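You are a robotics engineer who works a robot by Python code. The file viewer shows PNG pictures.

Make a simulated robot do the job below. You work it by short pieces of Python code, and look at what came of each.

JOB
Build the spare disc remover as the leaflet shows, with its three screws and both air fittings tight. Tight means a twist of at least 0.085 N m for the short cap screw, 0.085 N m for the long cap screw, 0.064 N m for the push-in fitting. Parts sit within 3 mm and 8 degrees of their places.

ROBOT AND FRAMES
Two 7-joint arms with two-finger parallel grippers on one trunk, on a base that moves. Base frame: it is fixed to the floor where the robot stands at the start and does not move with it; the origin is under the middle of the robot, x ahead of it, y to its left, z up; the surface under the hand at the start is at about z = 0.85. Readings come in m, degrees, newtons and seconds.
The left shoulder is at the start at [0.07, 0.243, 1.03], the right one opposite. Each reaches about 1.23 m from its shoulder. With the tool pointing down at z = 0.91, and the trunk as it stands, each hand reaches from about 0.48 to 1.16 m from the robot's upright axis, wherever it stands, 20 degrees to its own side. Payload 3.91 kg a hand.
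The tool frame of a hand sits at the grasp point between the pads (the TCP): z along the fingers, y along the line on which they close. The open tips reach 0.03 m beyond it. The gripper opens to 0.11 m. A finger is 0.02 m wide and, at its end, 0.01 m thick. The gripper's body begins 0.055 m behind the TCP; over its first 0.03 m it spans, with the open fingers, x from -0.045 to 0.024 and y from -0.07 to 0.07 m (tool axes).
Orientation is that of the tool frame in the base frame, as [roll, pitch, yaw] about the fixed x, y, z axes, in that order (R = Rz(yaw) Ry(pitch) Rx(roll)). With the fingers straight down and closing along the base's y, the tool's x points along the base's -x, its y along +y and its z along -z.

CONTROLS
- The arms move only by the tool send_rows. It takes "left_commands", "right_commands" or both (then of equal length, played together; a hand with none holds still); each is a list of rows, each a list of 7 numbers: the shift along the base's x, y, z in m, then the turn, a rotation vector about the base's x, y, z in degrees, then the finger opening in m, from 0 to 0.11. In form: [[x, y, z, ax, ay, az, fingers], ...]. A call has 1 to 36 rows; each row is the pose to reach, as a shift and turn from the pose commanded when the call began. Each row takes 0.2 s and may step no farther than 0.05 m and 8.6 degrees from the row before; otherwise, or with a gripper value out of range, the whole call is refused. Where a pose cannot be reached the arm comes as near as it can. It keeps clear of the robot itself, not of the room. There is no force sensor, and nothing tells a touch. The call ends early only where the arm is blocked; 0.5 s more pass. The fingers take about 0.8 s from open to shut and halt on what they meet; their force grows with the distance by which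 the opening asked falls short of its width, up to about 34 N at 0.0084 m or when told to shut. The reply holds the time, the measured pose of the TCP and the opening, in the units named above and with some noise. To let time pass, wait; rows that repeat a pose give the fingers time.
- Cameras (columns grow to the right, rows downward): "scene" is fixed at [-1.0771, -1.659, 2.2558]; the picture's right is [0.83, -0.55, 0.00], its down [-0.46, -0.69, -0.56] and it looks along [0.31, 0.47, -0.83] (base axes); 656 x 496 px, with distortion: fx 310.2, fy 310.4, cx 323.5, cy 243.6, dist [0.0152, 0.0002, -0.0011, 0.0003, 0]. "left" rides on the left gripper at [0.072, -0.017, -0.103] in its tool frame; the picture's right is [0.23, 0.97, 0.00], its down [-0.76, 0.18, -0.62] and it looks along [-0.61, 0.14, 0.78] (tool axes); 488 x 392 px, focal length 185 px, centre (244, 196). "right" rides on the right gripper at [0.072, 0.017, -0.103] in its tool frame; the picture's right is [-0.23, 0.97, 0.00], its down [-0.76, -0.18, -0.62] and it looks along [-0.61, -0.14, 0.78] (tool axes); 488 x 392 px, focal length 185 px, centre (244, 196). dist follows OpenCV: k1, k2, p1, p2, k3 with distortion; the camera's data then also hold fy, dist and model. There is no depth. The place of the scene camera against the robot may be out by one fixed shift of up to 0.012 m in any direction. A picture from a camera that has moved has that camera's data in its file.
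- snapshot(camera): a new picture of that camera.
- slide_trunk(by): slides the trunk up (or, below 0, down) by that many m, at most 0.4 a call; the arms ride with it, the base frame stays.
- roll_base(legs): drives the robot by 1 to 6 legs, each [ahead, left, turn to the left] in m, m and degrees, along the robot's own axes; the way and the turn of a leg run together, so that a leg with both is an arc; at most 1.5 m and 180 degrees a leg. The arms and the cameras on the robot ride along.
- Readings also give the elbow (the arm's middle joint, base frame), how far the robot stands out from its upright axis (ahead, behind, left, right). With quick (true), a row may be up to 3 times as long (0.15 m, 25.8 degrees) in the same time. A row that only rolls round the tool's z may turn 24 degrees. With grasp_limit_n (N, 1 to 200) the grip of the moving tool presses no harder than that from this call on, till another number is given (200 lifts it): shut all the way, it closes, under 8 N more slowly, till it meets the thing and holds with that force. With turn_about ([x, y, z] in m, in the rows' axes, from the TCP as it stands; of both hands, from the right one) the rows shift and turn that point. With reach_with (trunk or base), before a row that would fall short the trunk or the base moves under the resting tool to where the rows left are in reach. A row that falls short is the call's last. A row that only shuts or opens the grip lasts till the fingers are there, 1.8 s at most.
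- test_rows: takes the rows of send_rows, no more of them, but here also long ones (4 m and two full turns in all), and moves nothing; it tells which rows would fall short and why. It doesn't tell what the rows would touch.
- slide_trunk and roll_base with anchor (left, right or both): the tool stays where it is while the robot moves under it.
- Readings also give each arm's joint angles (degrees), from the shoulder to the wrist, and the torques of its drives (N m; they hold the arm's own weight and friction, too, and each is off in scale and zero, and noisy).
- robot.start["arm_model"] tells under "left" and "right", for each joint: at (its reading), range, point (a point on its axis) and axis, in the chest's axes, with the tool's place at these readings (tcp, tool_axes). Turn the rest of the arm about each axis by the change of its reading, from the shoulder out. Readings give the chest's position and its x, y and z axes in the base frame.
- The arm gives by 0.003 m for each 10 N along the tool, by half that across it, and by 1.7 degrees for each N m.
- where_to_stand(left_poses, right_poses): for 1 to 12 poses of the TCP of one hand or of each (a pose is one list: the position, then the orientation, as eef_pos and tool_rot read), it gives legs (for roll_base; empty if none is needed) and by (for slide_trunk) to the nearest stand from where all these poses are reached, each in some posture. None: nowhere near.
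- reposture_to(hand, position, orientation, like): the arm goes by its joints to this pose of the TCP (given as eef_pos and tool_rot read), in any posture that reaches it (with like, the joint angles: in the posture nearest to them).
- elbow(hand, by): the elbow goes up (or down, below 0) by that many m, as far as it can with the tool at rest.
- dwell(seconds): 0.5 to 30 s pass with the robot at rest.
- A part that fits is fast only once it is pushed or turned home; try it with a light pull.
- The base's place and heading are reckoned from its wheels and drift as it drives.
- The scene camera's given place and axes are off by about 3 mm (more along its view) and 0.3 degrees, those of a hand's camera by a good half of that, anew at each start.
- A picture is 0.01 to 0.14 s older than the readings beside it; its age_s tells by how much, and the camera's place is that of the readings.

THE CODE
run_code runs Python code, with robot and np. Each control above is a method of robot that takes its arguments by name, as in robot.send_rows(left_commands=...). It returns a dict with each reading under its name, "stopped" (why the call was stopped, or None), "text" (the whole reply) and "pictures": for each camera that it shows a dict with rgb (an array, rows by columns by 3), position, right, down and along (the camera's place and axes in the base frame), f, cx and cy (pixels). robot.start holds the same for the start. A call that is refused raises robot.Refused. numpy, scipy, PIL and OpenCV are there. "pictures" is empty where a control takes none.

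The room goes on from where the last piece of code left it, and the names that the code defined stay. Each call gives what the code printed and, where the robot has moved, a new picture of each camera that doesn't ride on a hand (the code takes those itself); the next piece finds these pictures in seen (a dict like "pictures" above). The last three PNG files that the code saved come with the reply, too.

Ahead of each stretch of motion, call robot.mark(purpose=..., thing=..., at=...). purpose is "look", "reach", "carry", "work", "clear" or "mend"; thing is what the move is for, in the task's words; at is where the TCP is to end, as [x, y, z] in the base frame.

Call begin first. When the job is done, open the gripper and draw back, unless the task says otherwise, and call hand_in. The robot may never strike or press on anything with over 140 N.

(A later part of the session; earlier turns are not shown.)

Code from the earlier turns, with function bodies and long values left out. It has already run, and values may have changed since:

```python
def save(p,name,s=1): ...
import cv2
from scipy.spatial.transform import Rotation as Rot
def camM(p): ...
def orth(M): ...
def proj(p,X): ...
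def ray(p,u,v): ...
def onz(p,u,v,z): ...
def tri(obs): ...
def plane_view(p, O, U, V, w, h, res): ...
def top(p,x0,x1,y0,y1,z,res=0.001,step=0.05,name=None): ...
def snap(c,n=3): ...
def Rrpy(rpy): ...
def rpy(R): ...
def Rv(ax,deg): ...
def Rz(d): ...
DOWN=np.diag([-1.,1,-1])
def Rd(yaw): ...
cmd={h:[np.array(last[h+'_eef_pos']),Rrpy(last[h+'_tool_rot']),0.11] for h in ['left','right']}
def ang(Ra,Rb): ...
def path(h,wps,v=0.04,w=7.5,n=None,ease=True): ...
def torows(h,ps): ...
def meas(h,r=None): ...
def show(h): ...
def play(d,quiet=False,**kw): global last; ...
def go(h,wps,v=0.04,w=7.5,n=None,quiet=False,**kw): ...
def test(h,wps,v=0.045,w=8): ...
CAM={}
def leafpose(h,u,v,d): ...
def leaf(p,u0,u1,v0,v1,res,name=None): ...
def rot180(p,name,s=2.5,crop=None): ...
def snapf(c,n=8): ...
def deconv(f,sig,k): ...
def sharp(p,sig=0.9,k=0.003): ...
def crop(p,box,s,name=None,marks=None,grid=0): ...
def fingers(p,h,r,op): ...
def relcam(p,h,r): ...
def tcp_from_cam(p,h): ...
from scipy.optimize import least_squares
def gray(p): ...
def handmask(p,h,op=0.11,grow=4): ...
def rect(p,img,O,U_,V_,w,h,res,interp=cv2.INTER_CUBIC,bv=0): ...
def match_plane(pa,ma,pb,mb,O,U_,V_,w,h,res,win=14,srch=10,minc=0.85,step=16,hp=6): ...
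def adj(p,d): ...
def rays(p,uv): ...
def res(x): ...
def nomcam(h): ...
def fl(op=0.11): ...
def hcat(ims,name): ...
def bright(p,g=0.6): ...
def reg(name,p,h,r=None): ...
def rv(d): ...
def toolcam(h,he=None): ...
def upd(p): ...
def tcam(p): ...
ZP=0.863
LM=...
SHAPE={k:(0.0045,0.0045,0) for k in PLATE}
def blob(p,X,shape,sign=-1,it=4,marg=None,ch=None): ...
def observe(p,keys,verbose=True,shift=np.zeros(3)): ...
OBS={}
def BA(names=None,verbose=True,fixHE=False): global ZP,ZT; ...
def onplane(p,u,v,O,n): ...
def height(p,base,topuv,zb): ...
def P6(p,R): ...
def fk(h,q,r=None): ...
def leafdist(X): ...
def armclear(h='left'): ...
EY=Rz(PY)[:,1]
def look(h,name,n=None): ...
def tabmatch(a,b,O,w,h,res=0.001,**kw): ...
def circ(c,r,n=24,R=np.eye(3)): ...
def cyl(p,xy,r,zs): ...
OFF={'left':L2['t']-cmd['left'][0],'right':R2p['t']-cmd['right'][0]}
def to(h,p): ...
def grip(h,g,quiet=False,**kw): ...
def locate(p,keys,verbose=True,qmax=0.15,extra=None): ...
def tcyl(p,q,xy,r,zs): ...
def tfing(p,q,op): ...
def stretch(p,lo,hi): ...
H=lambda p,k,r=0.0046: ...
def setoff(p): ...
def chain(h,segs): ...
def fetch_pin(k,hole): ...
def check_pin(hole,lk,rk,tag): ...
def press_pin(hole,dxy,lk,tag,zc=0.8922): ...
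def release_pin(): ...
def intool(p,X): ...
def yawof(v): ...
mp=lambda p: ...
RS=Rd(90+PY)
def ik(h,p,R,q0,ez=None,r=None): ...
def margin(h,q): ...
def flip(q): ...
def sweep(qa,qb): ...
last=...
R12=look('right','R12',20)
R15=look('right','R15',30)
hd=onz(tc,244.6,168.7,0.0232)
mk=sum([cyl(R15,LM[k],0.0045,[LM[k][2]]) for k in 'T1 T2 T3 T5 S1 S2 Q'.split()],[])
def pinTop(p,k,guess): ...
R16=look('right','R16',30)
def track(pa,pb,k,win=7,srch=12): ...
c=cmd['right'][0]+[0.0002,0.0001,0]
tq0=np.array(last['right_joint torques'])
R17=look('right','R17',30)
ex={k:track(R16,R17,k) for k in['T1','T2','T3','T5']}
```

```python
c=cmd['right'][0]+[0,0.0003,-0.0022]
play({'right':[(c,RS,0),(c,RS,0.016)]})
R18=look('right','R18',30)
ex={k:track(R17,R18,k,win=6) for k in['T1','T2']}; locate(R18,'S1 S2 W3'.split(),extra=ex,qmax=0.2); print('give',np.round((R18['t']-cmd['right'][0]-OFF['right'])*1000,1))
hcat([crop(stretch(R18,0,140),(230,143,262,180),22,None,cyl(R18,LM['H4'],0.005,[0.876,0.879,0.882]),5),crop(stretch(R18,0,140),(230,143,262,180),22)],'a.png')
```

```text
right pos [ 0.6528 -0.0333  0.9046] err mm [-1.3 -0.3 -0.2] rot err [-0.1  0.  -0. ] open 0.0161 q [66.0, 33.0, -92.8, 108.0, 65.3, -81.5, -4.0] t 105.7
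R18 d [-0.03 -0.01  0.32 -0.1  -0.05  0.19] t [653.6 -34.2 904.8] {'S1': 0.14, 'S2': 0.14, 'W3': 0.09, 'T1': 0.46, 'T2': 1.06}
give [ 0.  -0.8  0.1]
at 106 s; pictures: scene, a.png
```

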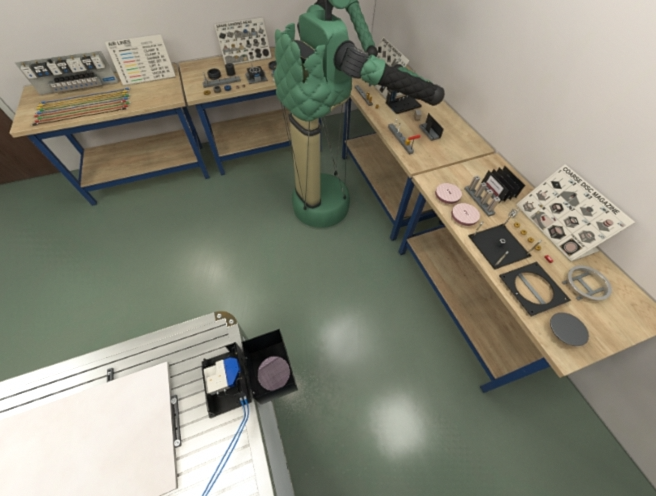

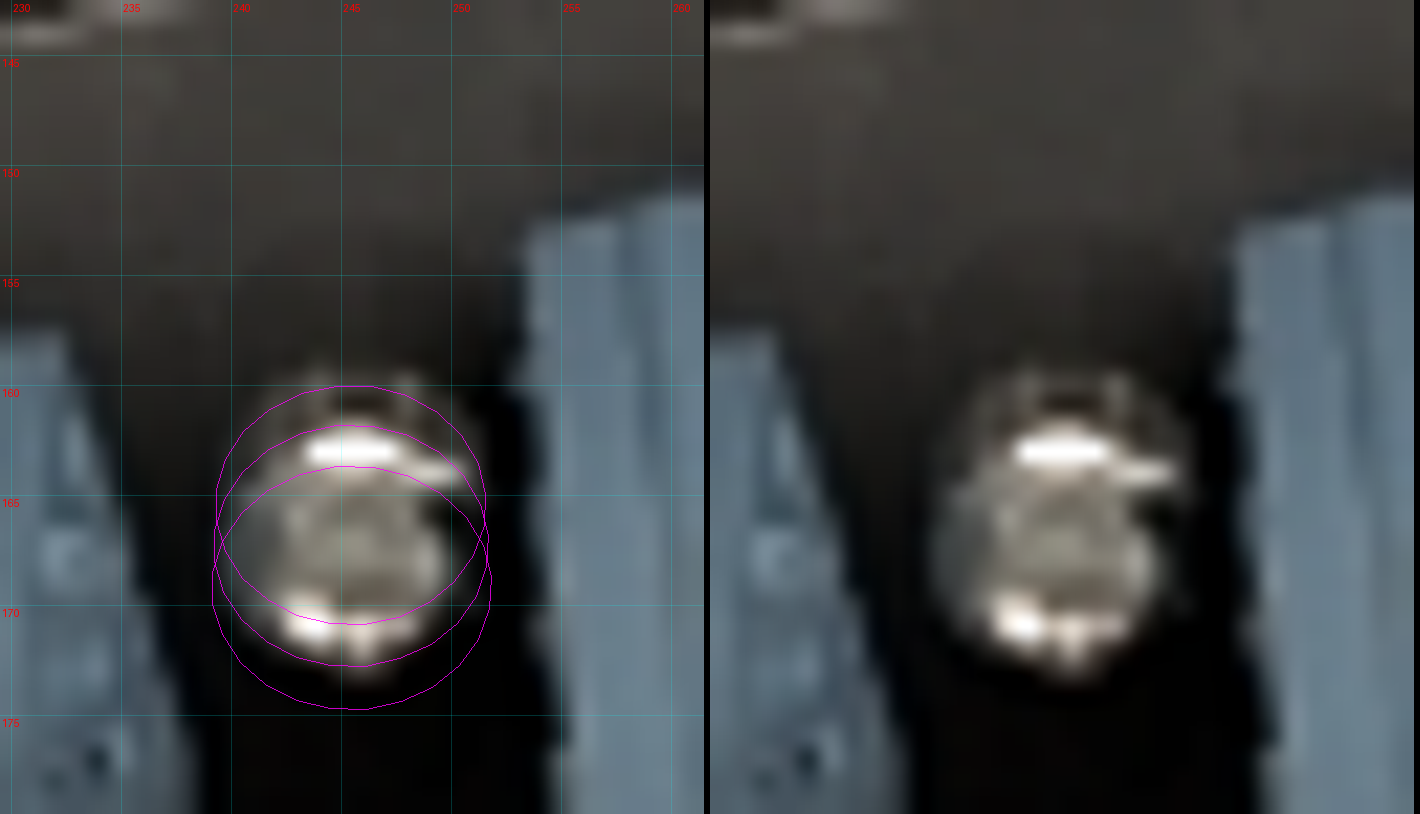

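```python
psi=28; RO=Rz(psi)@Rv([0,1,0],-40)@DOWN
Cc=np.r_[LM['H4'][:2]-0.26*np.array([np.cos(np.radians(psi)),np.sin(np.radians(psi))]),1.05]
pO=Cc-RO@CAM['left'][0]; print(pO)
RKy=Rd(165.6); c=cmd['right'][0].copy(); OFF['right']=np.array([-0.0004,-0.0003,0.0])
pk=np.array([0.3703,-0.556,1.025])
pr_=chain('right',[([(c+[0,0,0.015],)],dict(n=1)),([(c-EY*0.06+[0,0,0.05],),([0.54,-0.28,1.04],Rd(115),0.03),([0.39,-0.52,1.045],RKy,0.045),(to('right',pk),)],dict(v=0.045,w=8.3))])
pl_=[tuple(cmd['left'])]*5+path('left',[([0.53,0.03,1.03],None,0.08),(pO,RO,0.11)],v=0.03) if False else [tuple(cmd['left'])]*5+path('left',[(pO,RO,0.11)],v=0.03)
print(robot.test_rows(right_commands=torows('right',pr_))['text'],robot.test_rows(left_commands=torows('left',pl_))['text'])
robot.mark(purpose='reach',thing='hex key',at=[0.3703,-0.556,0.975])
play({'right':pr_,'left':pl_}); print(last['right_elbow'],last['left_elbow'])
R19=look('right','R19',20); O1=look('left','O1',40)
rot180(R19,'r.png',3,(0,0,488,240)); rot180(bright(O1),'l.png',3,(0,0,488,240))
```

```text
[ 0.52284641 -0.08509438  1.01737813]
every row is in reach every row is in reach
right pos [ 0.3704 -0.5547  1.0261] err mm [-0.3  1.   1.1] rot err [ 0.1  0.1 -0.2] open 0.045 q [69.7, 106.1, -97.1, 136.8, 73.4, -67.8, -131.8] t 110.1
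left pos [ 0.5208 -0.0842  1.0217] err mm [-2.   0.9  4.3] rot err [0.2 0.2 0.1] open 0.1102 q [91.9, 6.0, -118.5, 124.5, -125.0, 101.0, -28.1] t 110.1
[-0.0403, -0.7713, 1.4195] [0.6136, 0.2682, 1.3831]
at 110 s; pictures: scene, r.png, l.png
```

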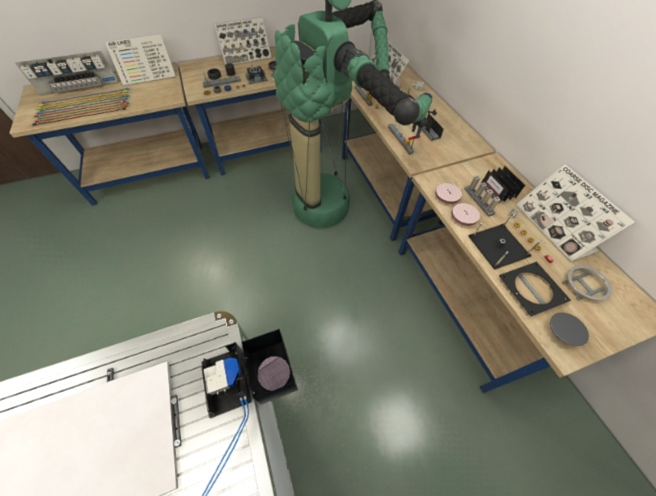

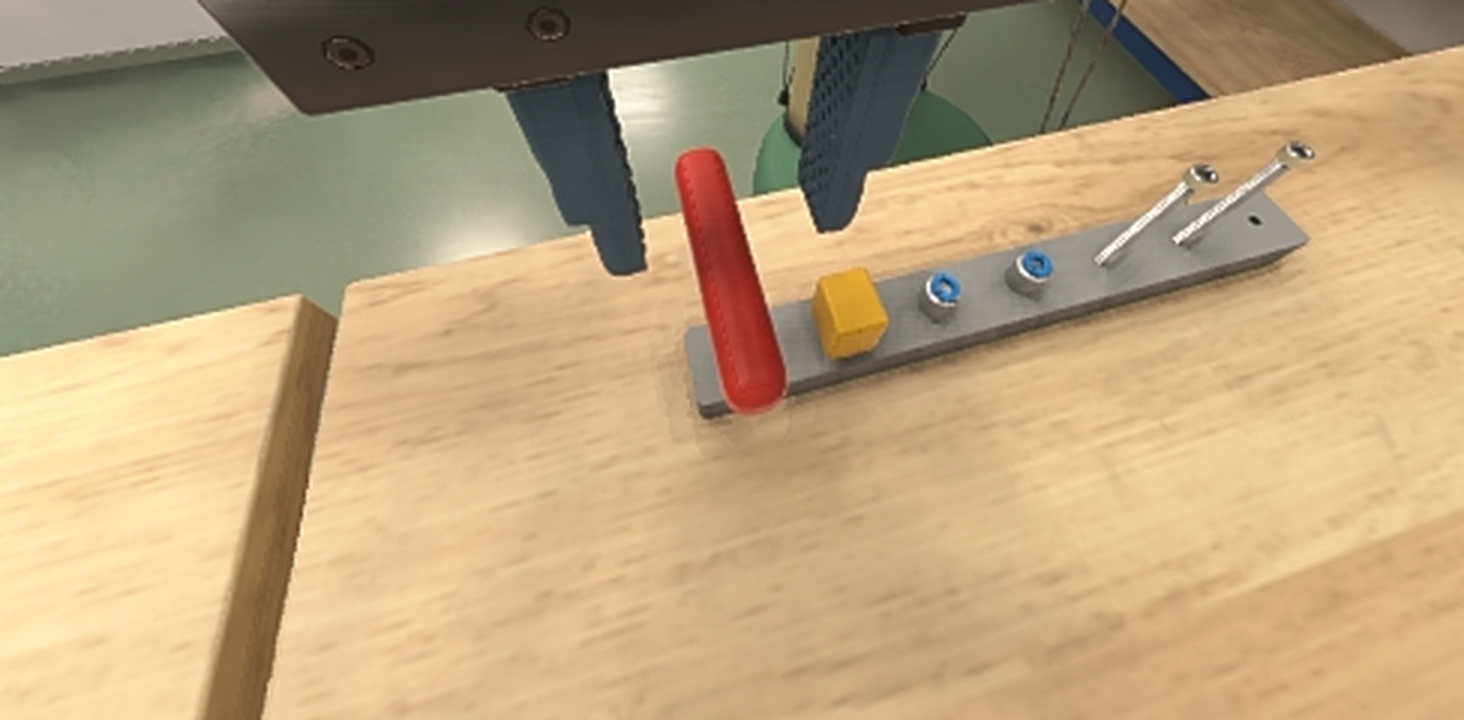

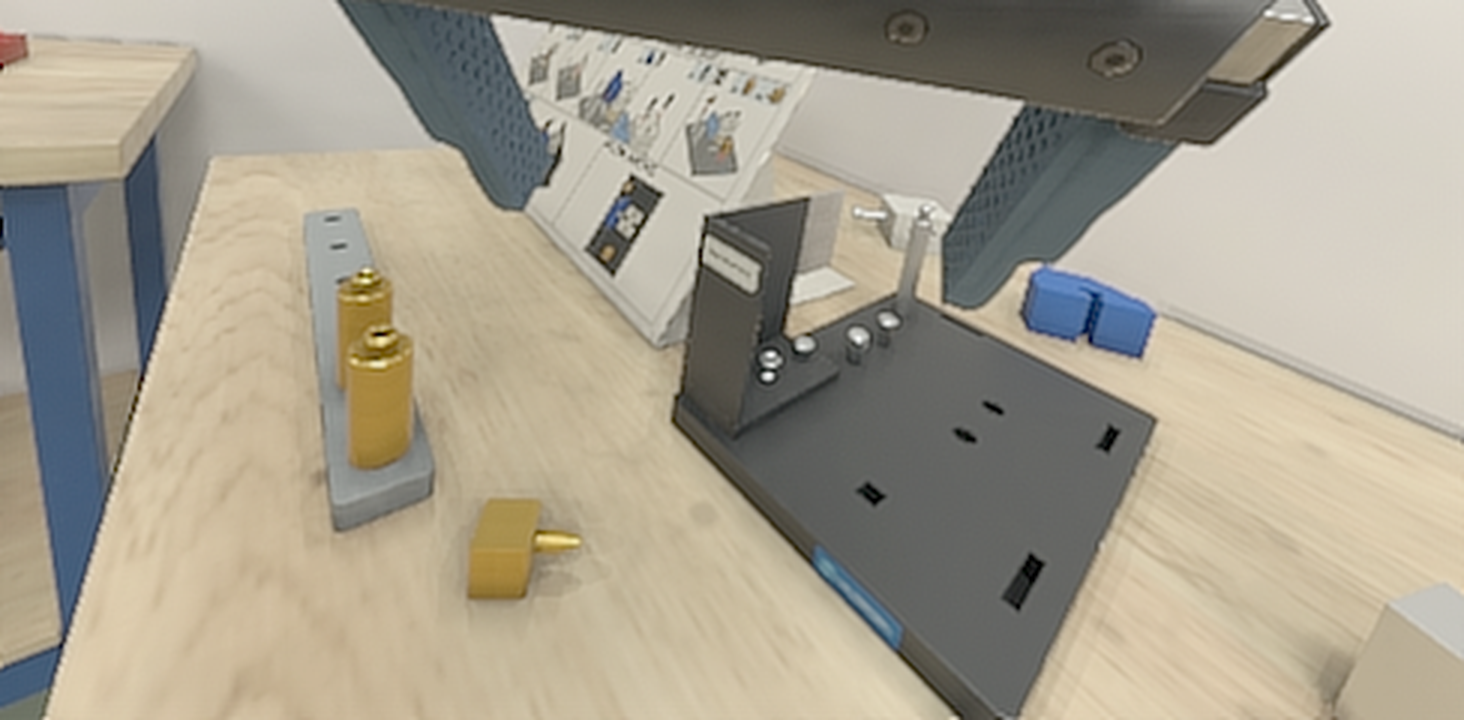

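```python
locate(O1,'Q S1 S2 W1 W2'.split())
ex={'F2':np.array([0,0])}
crop(R19,(40,95,290,220),6,'a.png',[proj(R19,LM[k]) for k in('F1','F2','LS1','LS2')],10)
def redcontour(p):
    f=p['flt']; s=(f[...,0]-f[...,1]*1.75)/ (f[...,0]+30)
    big=cv2.resize(s.astype(np.float32),None,fx=4,fy=4,interpolation=cv2.INTER_CUBIC)
    m=(big>-0.08).astype(np.uint8); cs,_=cv2.findContours(m,cv2.RETR_EXTERNAL,cv2.CHAIN_APPROX_NONE)
    c=max(cs,key=cv2.contourArea)[:,0].astype(float); return (c[::12]-1.5)/4
def fithandle(ps,x0):
    cs=[redcontour(p) for p in ps]
    def f(x):
        Rh=Rz(x[3])@Rv([0,1,0],x[4]); r=[]
        for p,c in zip(ps,cs):
            d=rays(p,c); d/=np.linalg.norm(d,axis=1)[:,None]; t=np.linspace(-0.06,0.06,241)+np.linalg.norm(x[:3]/1000-p['position'])
            X=((p['position']+d[:,None]*t[None,:,None])-x[:3]/1000)@Rh*1000
            q=np.abs(X)-(x[5:8]/2-x[8]); sd=np.linalg.norm(np.maximum(q,0),axis=2)+np.minimum(q.max(2),0)-x[8]
            r.append(sd.min(1))
        return np.r_[np.concatenate(r),x[4]*0.5,(x[7]-x[6])*0.05]
    s=least_squares(f,x0,loss='soft_l1',f_scale=0.3,diff_step=1e-4); print(np.round(s.x,2),np.std(s.fun)); return s.x,cs
hx,cs=fithandle([R12,R19],np.array([370,-556,960,-14.4,0.1,86,17,17,5.]))
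hcat([crop(R19,(215,95,275,200),8,None,[cs[1]]),crop(R12,(220,0,330,55),8,None,[cs[0]])],'r.png')
```

```text
O1 d [-0.33 -1.3  -0.31 -0.05  0.07 -0.02] t [ 520.8  -86.8 1020.6] {'Q': 0.08, 'S1': 0.06, 'S2': 0.04, 'W1': 0.06, 'W2': 0.16}
[ 370.16 -555.71  967.21  -13.51    1.06   85.32   17.58   16.69    7.28] 0.24578025733308378
at 110 s; pictures: a.png, r.png
```

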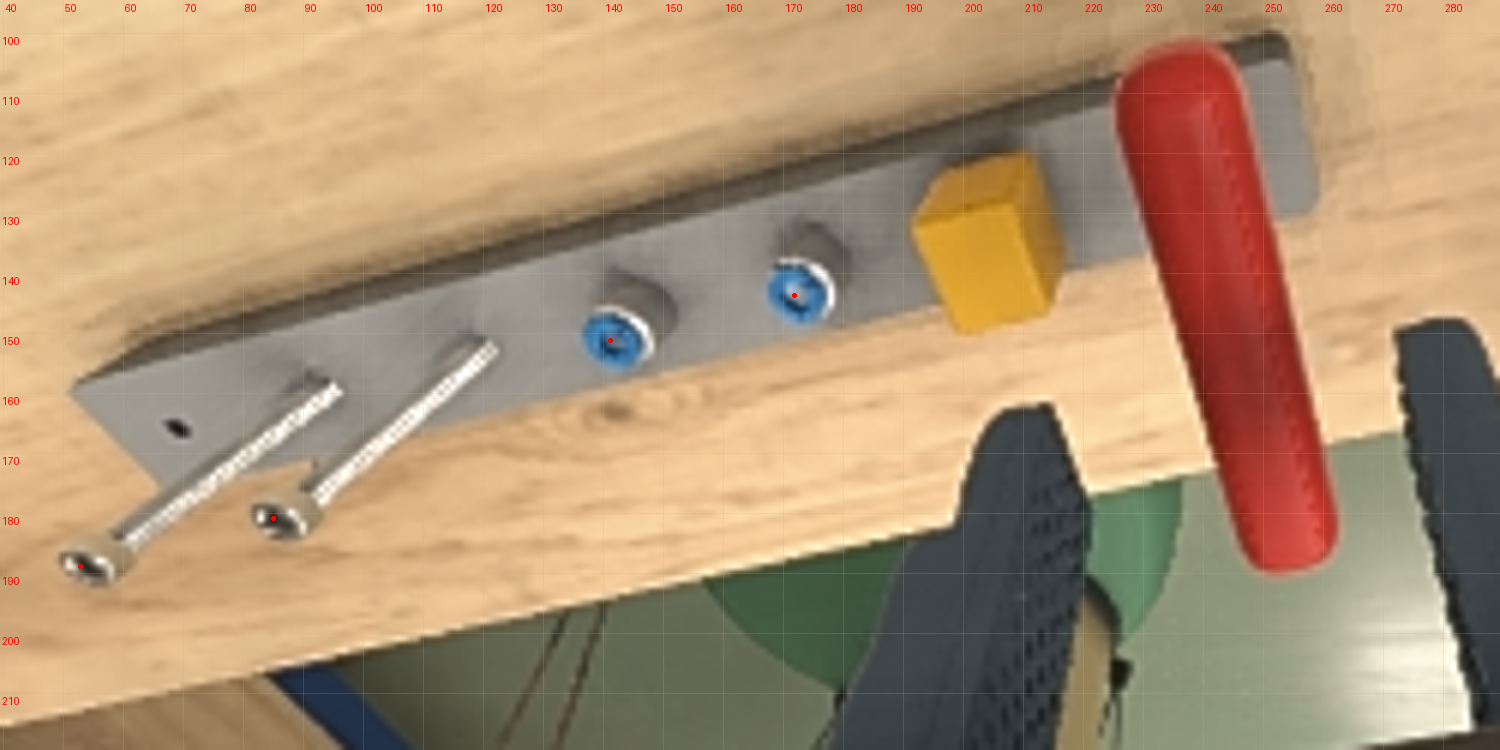

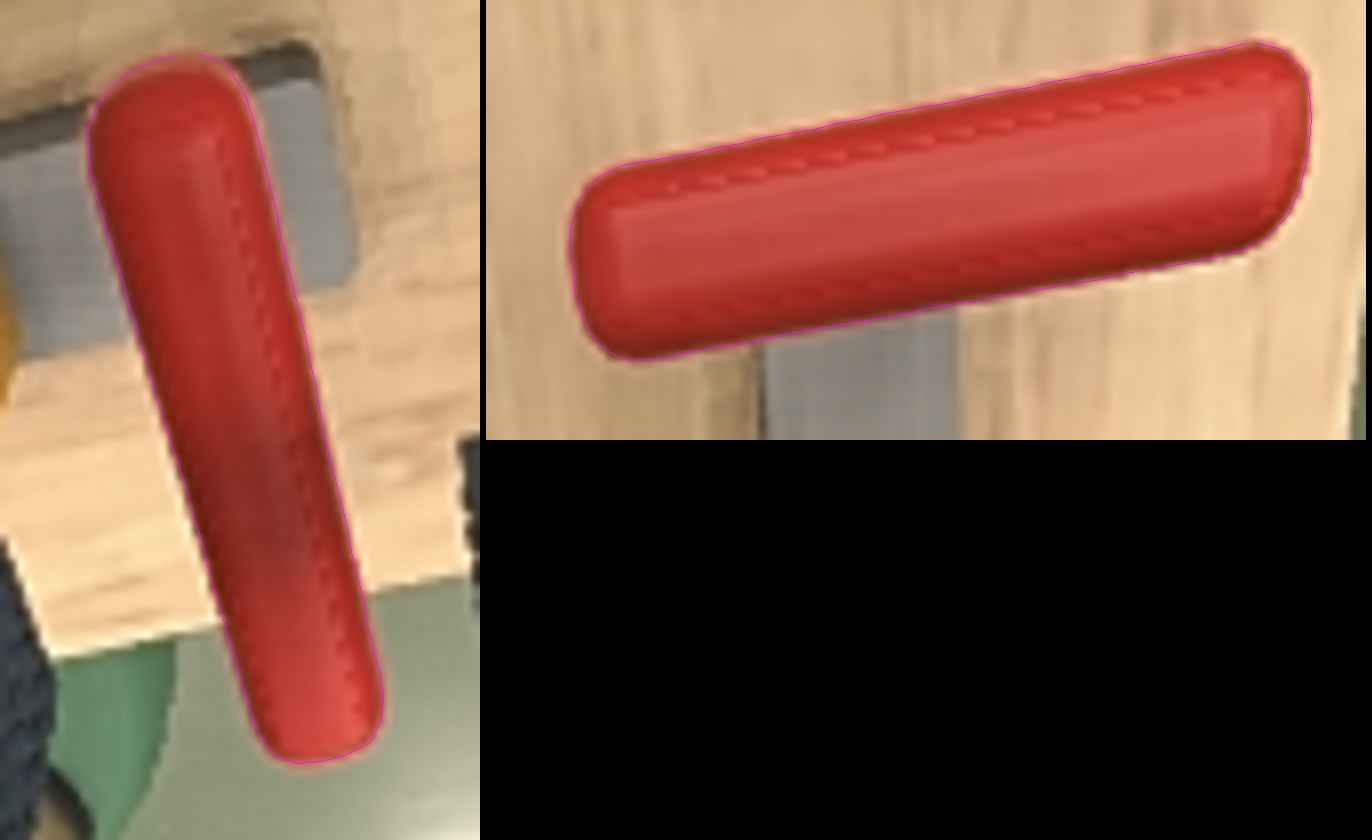

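```python
locate(R19,[],extra={k:np.array(v) for k,v in dict(F1=(141.8,151.3),F2=(172.3,143.8),LS1=(53.8,188.8),LS2=(85.8,180.8)).items()})
hx,cs=fithandle([R12,R19],hx); print(setoff(R19))
KEY0=np.r_[hx[:2]/1000,hx[2]/1000+0.018]; RKy=Rd(180+hx[3])
go('right',[(to('right',KEY0),RKy,0.03)],v=0.016)
grip('right',0.0)
KEYCMD=[cmd['right'][0].copy(),RKy.copy()]
R20=look('right','R20',20); print(R20['t'],KEY0)
crop(R20,(130,90,310,225),7,'r.png',[proj(R20,LM[k]) for k in('F1','F2')]+cyl(R20,hx[:2]/1000,0.003,[0.876]),10)
```

```text
R19 d [ 0.35  0.16  0.45  0.02 -0.01 -0.01] t [ 371.  -555.1 1026.4] {'F1': 0.03, 'F2': 0.09, 'LS1': 0.06, 'LS2': 0.07}
[ 370.51 -555.67  968.05  -13.5     1.01   84.65   17.37   18.42    7.09] 0.15884804646304607
[0.3 0.6 1.4]
right pos [ 0.3694 -0.5556  0.9849] err mm [-0.8  0.6  0.2] rot err [ 0.2  0.1 -0.1] open 0.0301 q [69.4, 103.6, -102.4, 134.5, 69.2, -63.8, -131.2] t 111.9
right pos [ 0.3694 -0.5561  0.9846] err mm [-0.8  0.1 -0.1] rot err [ 0.3  0.2 -0.1] open 0.0172 q [69.3, 103.5, -102.2, 134.5, 69.4, -64.0, -131.2] t 112.4
[ 0.36988136 -0.55596707  0.98386198] [ 0.37050718 -0.55567193  0.98604793]
at 112 s; pictures: scene, r.png
```

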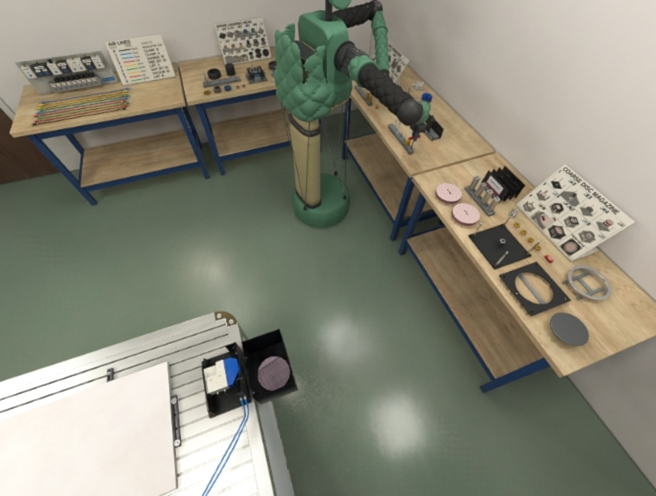

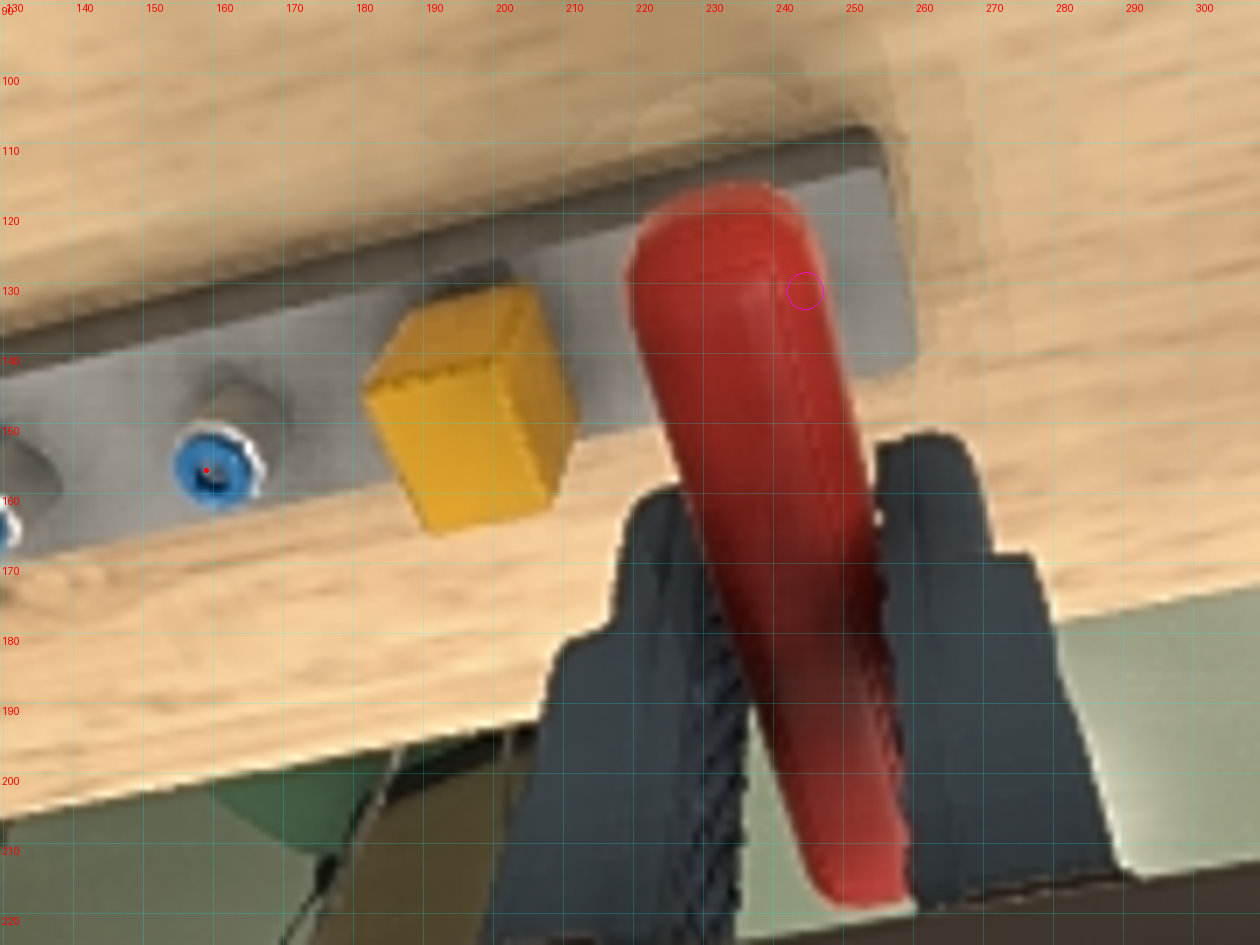

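```python
c=cmd['right'][0].copy(); OFF['right']=np.array([-0.0005,-0.0005,-0.0003]); e=to('right',np.r_[LM['H4'][:2],1.022])
segs=[([(c+[0,0,0.036],)],dict(n=3)),([([0.45,-0.52,1.06],),([0.60,-0.30,1.065],),([0.665,-0.18,1.045],),(e-EY*0.04+[0.006,0,0.008],)],dict(v=0.045,ease=False)),([(e-EY*0.012+[0,0,0.004],)],dict(n=1)),([(e-EY*0.002+[0,0,0.001],)],dict(n=1)),([(e,)],dict(n=1))]
ps=chain('right',segs); print(len(ps),robot.test_rows(right_commands=torows('right',ps))['text'])
robot.mark(purpose='carry',thing='hex key',at=[0.653,-0.035,1.0])
play({'right':ps})
R21=look('right','R21',20); O2=look('left','O2',40)
rot180(bright(R21),'r.png',3,(0,0,488,240)); crop(bright(O2),(190,100,270,220),9,'l.png',None,10)
```

```text
20 every row is in reach
right pos [ 0.6544 -0.0343  1.0241] err mm [0.7 0.2 1.8] rot err [ 0.2  0.1 -0.1] open 0.0171 q [75.8, 34.2, -92.3, 113.8, 74.6, -85.3, -86.0] t 116.8
at 117 s; pictures: scene, r.png, l.png
```

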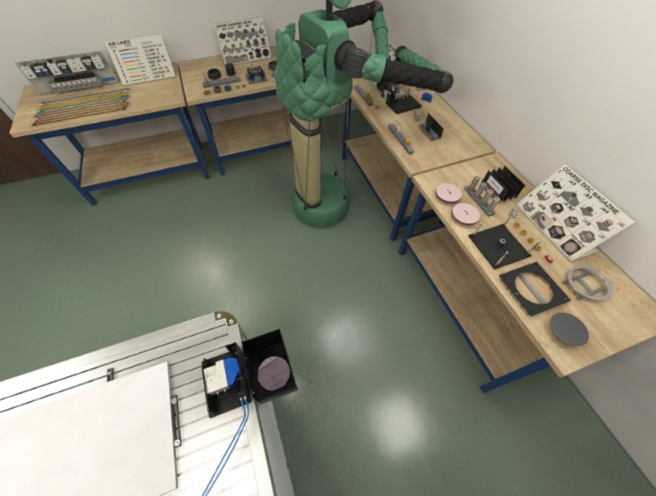

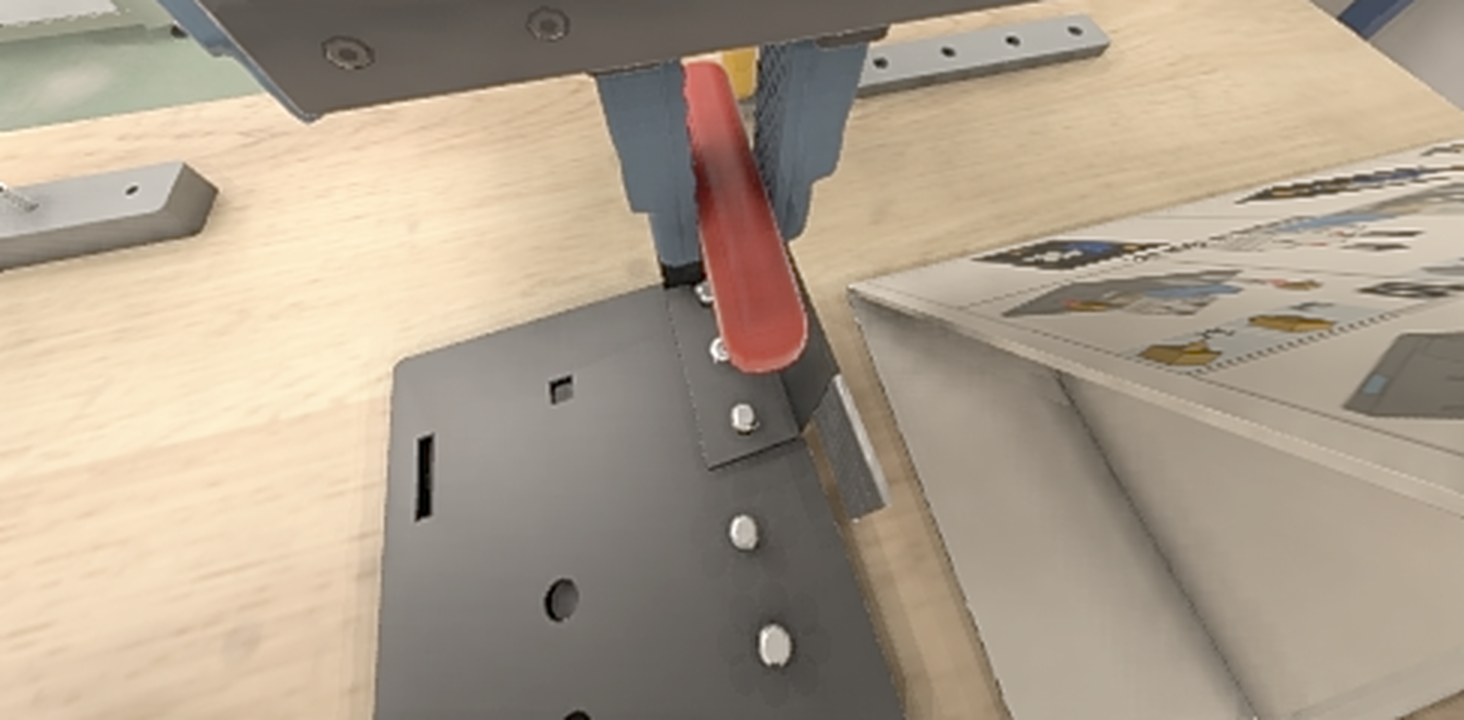

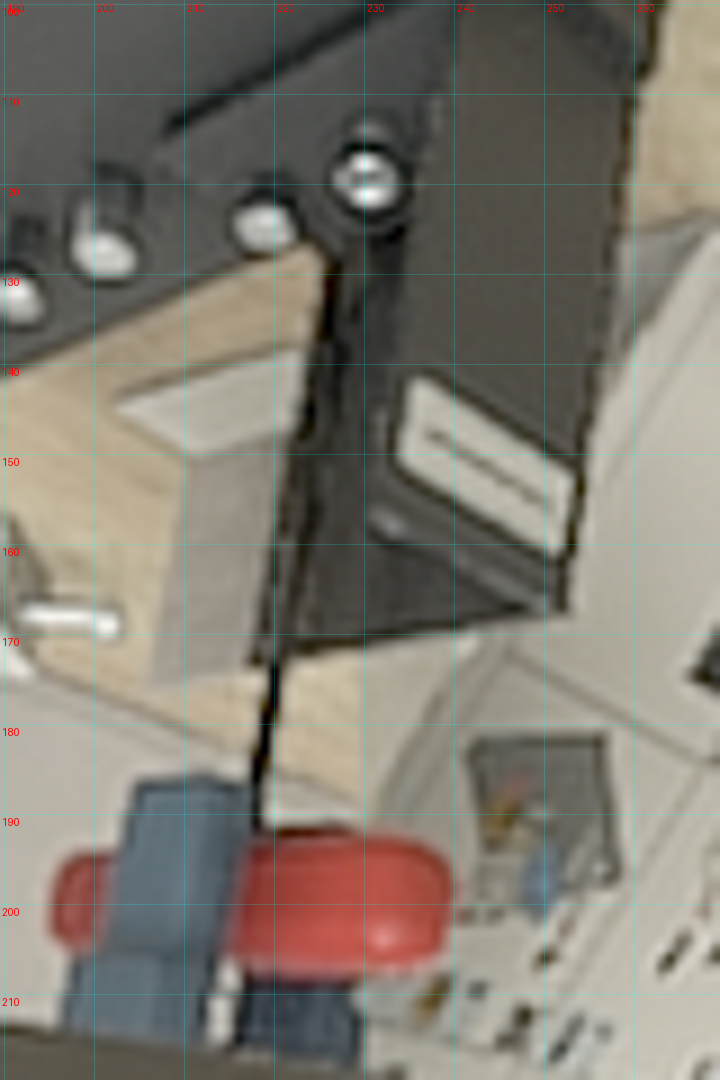

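```python
locate(O2,'Q S1 S2 W1 W2'.split())
ex={k:blob(R21,LM[k],SHAPE[k],sign=1)[1] for k in['T1','T2','T3']}; locate(R21,'W2 S2'.split(),extra=ex,qmax=0.2); print(setoff(R21))
def warp_to(pa,pb,Xref):
    # picture pa as seen from pb, on the upright plane through Xref
    n=(pb['position']-Xref); n[2]=0; n/=np.linalg.norm(n)
    uu,vv=np.meshgrid(np.arange(488.),np.arange(392.)); d=rays(pb,np.c_[uu.ravel(),vv.ravel()])
    X=pb['position']+d*(((Xref-pb['position'])@n)/(d@n))[:,None]; uv=proj(pa,X).reshape(392,488,2).astype(np.float32)
    return cv2.remap(pa['flt'],uv[...,0],uv[...,1],cv2.INTER_CUBIC)
def ratio(pa,pb,Xref):
    w=warp_to(pa,pb,Xref).mean(2); g=gray(pb); k=np.median(g[60:100,130:190])/np.median(w[60:100,130:190])
    q=dict(pb); q['rgb']=np.repeat(np.clip(128+200*(g/(w*k)-1),0,255).astype(np.uint8)[...,None],3,2); return q
axis=lambda p,q,xy=(0,0):[proj(p,q['t']+np.array([[xy[0],xy[1],z] for z in np.linspace(0.03,0.135,3)])@q['R'].T)]+[proj(p,q['t']+q['R']@np.array([xy[0],xy[1],z])) for z in (0.10,0.11,0.12,0.13)]
Xh=np.r_[LM['H4'][:2],0.879]; D=ratio(O1,O2,Xh)
hcat([crop(stretch(O2,0,90),(208,108,242,196),12),crop(D,(208,108,242,196),12),crop(D,(208,108,242,196),12,None,axis(O2,R21)+[proj(O2,Xh)],5)],'l.png')
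```

```text
O2 d [-0.46 -1.35 -0.22 -0.05  0.06 -0.02] t [ 520.3  -86.4 1020.7] {'Q': 0.05, 'S1': 0.08, 'S2': 0.06, 'W1': 0.08, 'W2': 0.14}
R21 d [ 0.85  0.28  0.32 -0.01  0.01  0.02] t [ 655.4  -33.9 1024.2] {'W2': 0.19, 'S2': 0.19, 'T1': 0.29, 'T2': 0.02, 'T3': 0.43}
[1.7 0.6 1.9]
at 117 s; pictures: l.png
```

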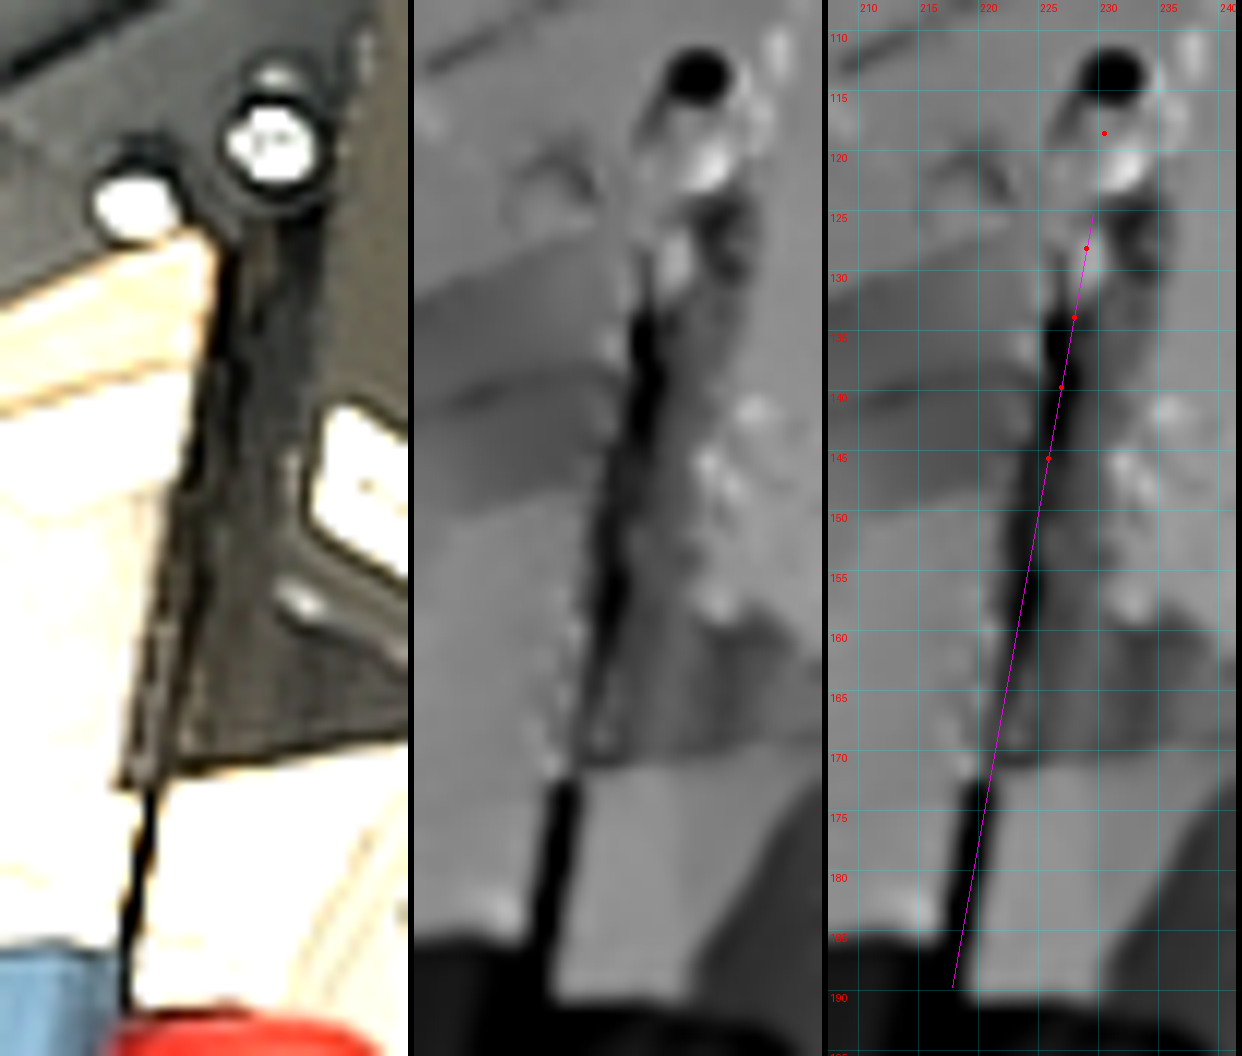

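```python
c=cmd['right'][0]+[0.006,-0.014,0.006]
robot.mark(purpose='look',thing='hex key',at=list(c))
go('right',[(c,)],n=2)
R22=look('right','R22',20); O3=look('left','O3',50)
def spin(h,yaws,pos=None,g=0.0):
    return [(cmd[h][0] if pos is None else pos[i],Rd(y),g) for i,y in enumerate(yaws)]
play({'right':spin('right',[180,202,224,237])})
R23=look('right','R23',20); O4=look('left','O4',50)
for p in (O3,O4): locate(p,'Q S1 S2 W1 W2'.split())
hcat([crop(O3,(200,112,236,196),12),crop(O4,(200,112,236,196),12)],'l.png')
rot180(bright(R23),'r.png',3,(0,0,488,240))
```

```text
right pos [ 0.6588 -0.0475  1.0299] err mm [-0.9  1.   1.6] rot err [0.3 0.  0. ] open 0.0171 q [76.1, 35.6, -92.0, 113.9, 75.1, -85.3, -87.4] t 117.6
right pos [ 0.6591 -0.0479  1.0279] err mm [-0.6  0.6 -0.4] rot err [ 0.1  0.3 -0. ] open 0.0171 q [80.2, 35.3, -96.7, 113.7, 77.3, -82.0, -157.1] t 119.0
O3 d [-0.34 -1.31 -0.28 -0.05  0.06 -0.01] t [ 520.5  -86.4 1020.7] {'Q': 0.05, 'S1': 0.1, 'S2': 0.07, 'W1': 0.09, 'W2': 0.15}
O4 d [-0.28 -1.26 -0.33 -0.04  0.06 -0.01] t [ 520.6  -86.3 1020.7] {'Q': 0.04, 'S1': 0.08, 'S2': 0.05, 'W1': 0.07, 'W2': 0.12}
at 119 s; pictures: scene, l.png, r.png
```

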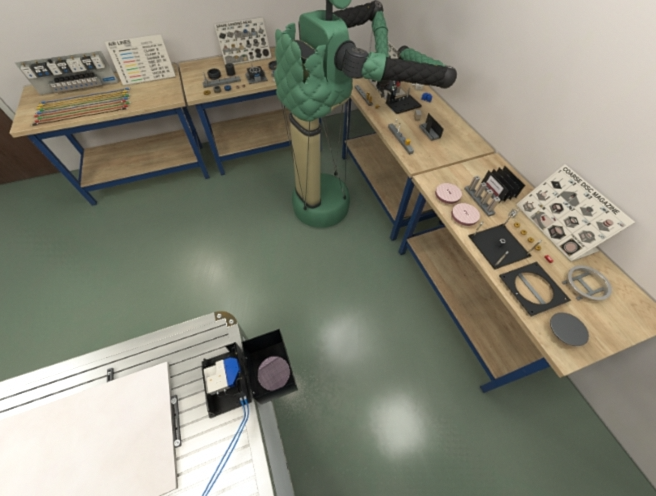

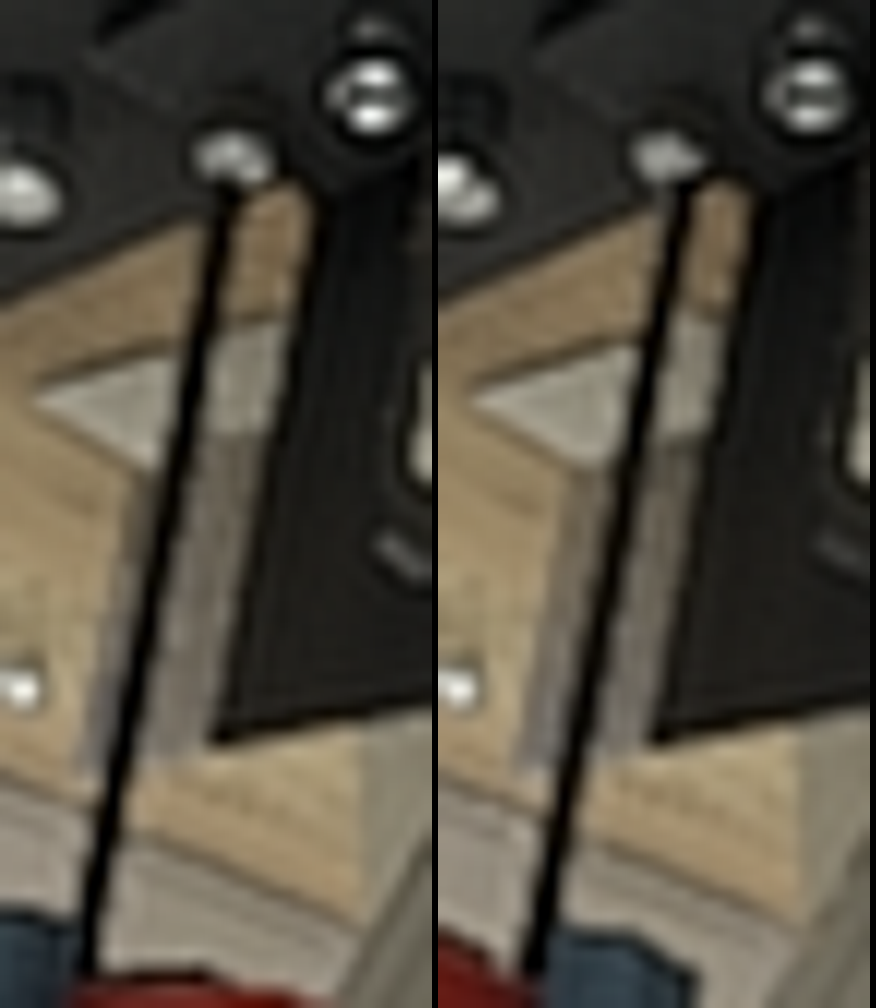

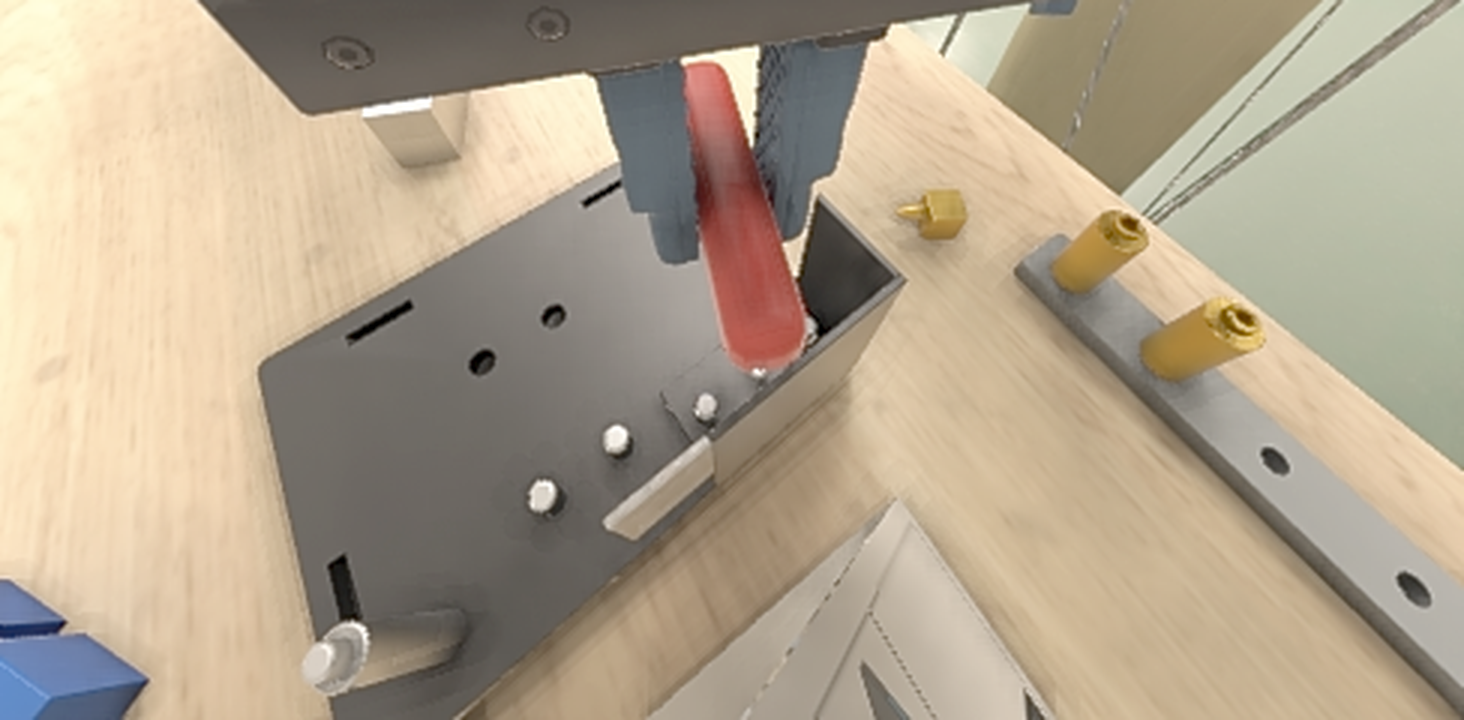

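```python
def locR(p,dark,tops,qmax=0.2,verbose=True):
    ex={}
    for k in tops:
        b=blob(p,LM[k],SHAPE[k],sign=1)
        if b is not None and np.linalg.norm(b[0]-LM[k])<0.004: ex[k]=b[1]
    return locate(p,dark.split(),extra=ex,qmax=qmax,verbose=verbose)
locR(R22,'W2 S2',['T1','T2','T3']); locR(R23,'S1 S2 W1',['T1','T2','T3'])
def shaftpts(po,q,vs,bgp=O1):
    w=warp_to(bgp,po,Xh).mean(2); g=gray(po); k=np.median(g[60:100,130:190])/np.median(w[60:100,130:190]); r=g/(w*k)
    a=axis(po,q)[0]; out=[]
    for v in vs:
        u0=np.interp(v,a[::-1,1],a[::-1,0],left=a[-1,0]+(a[-1,1]-v)*0.175); us=np.arange(int(round(u0))-4,int(round(u0))+5)
        row=r[v,us]; bg=np.linspace(row[0],row[-1],9); d=np.clip(1-row/bg-0.1,0,1); out.append([(d*us).sum()/d.sum(),v,d.max()])
    return np.array(out)
SP=[shaftpts(O3,R22,range(133,184)),shaftpts(O4,R23,range(133,184))]
def f(x):
    r=[]
    for po,q,sp in zip((O3,O4),(R22,R23),SP):
        a=proj(po,q['t']+np.array([[x[0],x[1],18],[x[2],x[3],132]])/1000@q['R'].T)
        r.append(sp[:,0]-(a[0,0]+(sp[:,1]-a[0,1])*(a[1,0]-a[0,0])/(a[1,1]-a[0,1])))
    return np.concatenate(r)
s=least_squares(f,np.zeros(4),loss='soft_l1',f_scale=0.2); print(np.round(s.x,2),np.std(s.fun))
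hcat([crop(ratio(O1,po,Xh),(205,115,235,150),16,None,[proj(po,q['t']+q['R']@np.array([s.x[2]/1000,s.x[3]/1000,z])) for z in(0.125,0.13,0.135,0.14)],5) for po,q in((O3,R22),(O4,R23))],'l.png')
print(setoff(R23))
```

```text
R22 d [ 1.58 -0.58 -0.3  -0.02 -0.02  0.08] t [ 660.7  -48.4 1029.4] {'W2': 0.17, 'S2': 0.18, 'T1': 0.19, 'T2': 0.18, 'T3': 0.28}
R23 d [ 1.25  1.85  0.18 -0.01 -0.03 -0.07] t [ 660.4  -46.8 1028.2] {'S1': 0.12, 'S2': 0.11, 'W1': 0.1, 'T1': 0.24, 'T2': 0.38, 'T3': 0.33}
[0.24 0.35 0.72 0.32] 0.1039519199877724
[ 0.7  1.7 -0.1]
at 119 s; pictures: l.png
```

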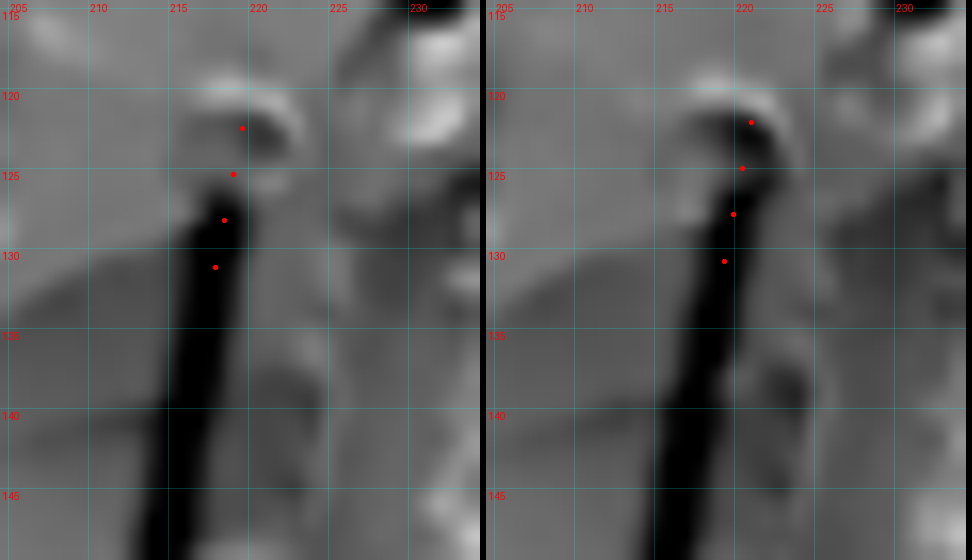

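```python
KT=np.array([0.00072,0.00032,0.1315])
def keypose(xy,z,yaw): 
    R=Rd(yaw); return to('right',np.r_[xy[0],xy[1],z]-R@KT),R
OFF['right']=np.array([0.0008,0.0012,0.0005])
e,R=keypose(LM['H4'],0.8815,237)
robot.mark(purpose='carry',thing='hex key',at=[0.653,-0.035,1.008])
play({'right':[(e+[0.002,-0.004,0.010],R,0),(e+[0,0,0.003],R,0),(e,R,0)]})
def keycheck(tag,dark,tops,tgt,pic=True):
    a=look('right','R'+tag,12); b=look('left','O'+tag,30)
    locR(a,dark,tops,verbose=False); locate(b,'Q S1 S2 W1 W2'.split(),verbose=False)
    tip=a['t']+a['R']@KT
    print('tip - target',np.round((tip-tgt)*1000,1),'off',np.round((a['t']-cmd['right'][0])*1000,1),'yaw err %.2f'%np.degrees(Rot.from_matrix(a['R']@cmd['right'][1].T).as_rotvec()[2]),'open',last['right_opening'],'tq',last['right_joint torques'])
    if pic:
        u,v=proj(b,tgt).round().astype(int)
        hcat([crop(stretch(b,0,200),(u-14,v-14,u+14,v+26),18),crop(stretch(b,0,70),(u-14,v-14,u+14,v+26),18),crop(ratio(O1,b,Xh),(u-14,v-14,u+14,v+26),18,None,[proj(b,tip),proj(b,np.array([tip,tip+[0,0,0.04]]))]+cyl(b,tgt,0.005,[tgt[2]]))],'l.png')
    return a,b
a,b=keycheck('k1','S1 S2 W1',['T1','T2','T3'],Xh)
```

```text
right pos [ 0.6506 -0.0354  1.0143] err mm [-1.2  1.2  1.8] rot err [-0.1  0.2 -0.2] open 0.0171 q [79.2, 33.9, -97.3, 113.7, 75.9, -81.7, -155.4] t 120.4
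tip - target [-0.6  1.4  3.7] off [0.6 2.9 1.7] yaw err -0.23 open 0.0171 tq [44.36, 0.92, 14.21, 5.43, 0.73, 0.34, 0.47]
at 120 s; pictures: scene, l.png
```

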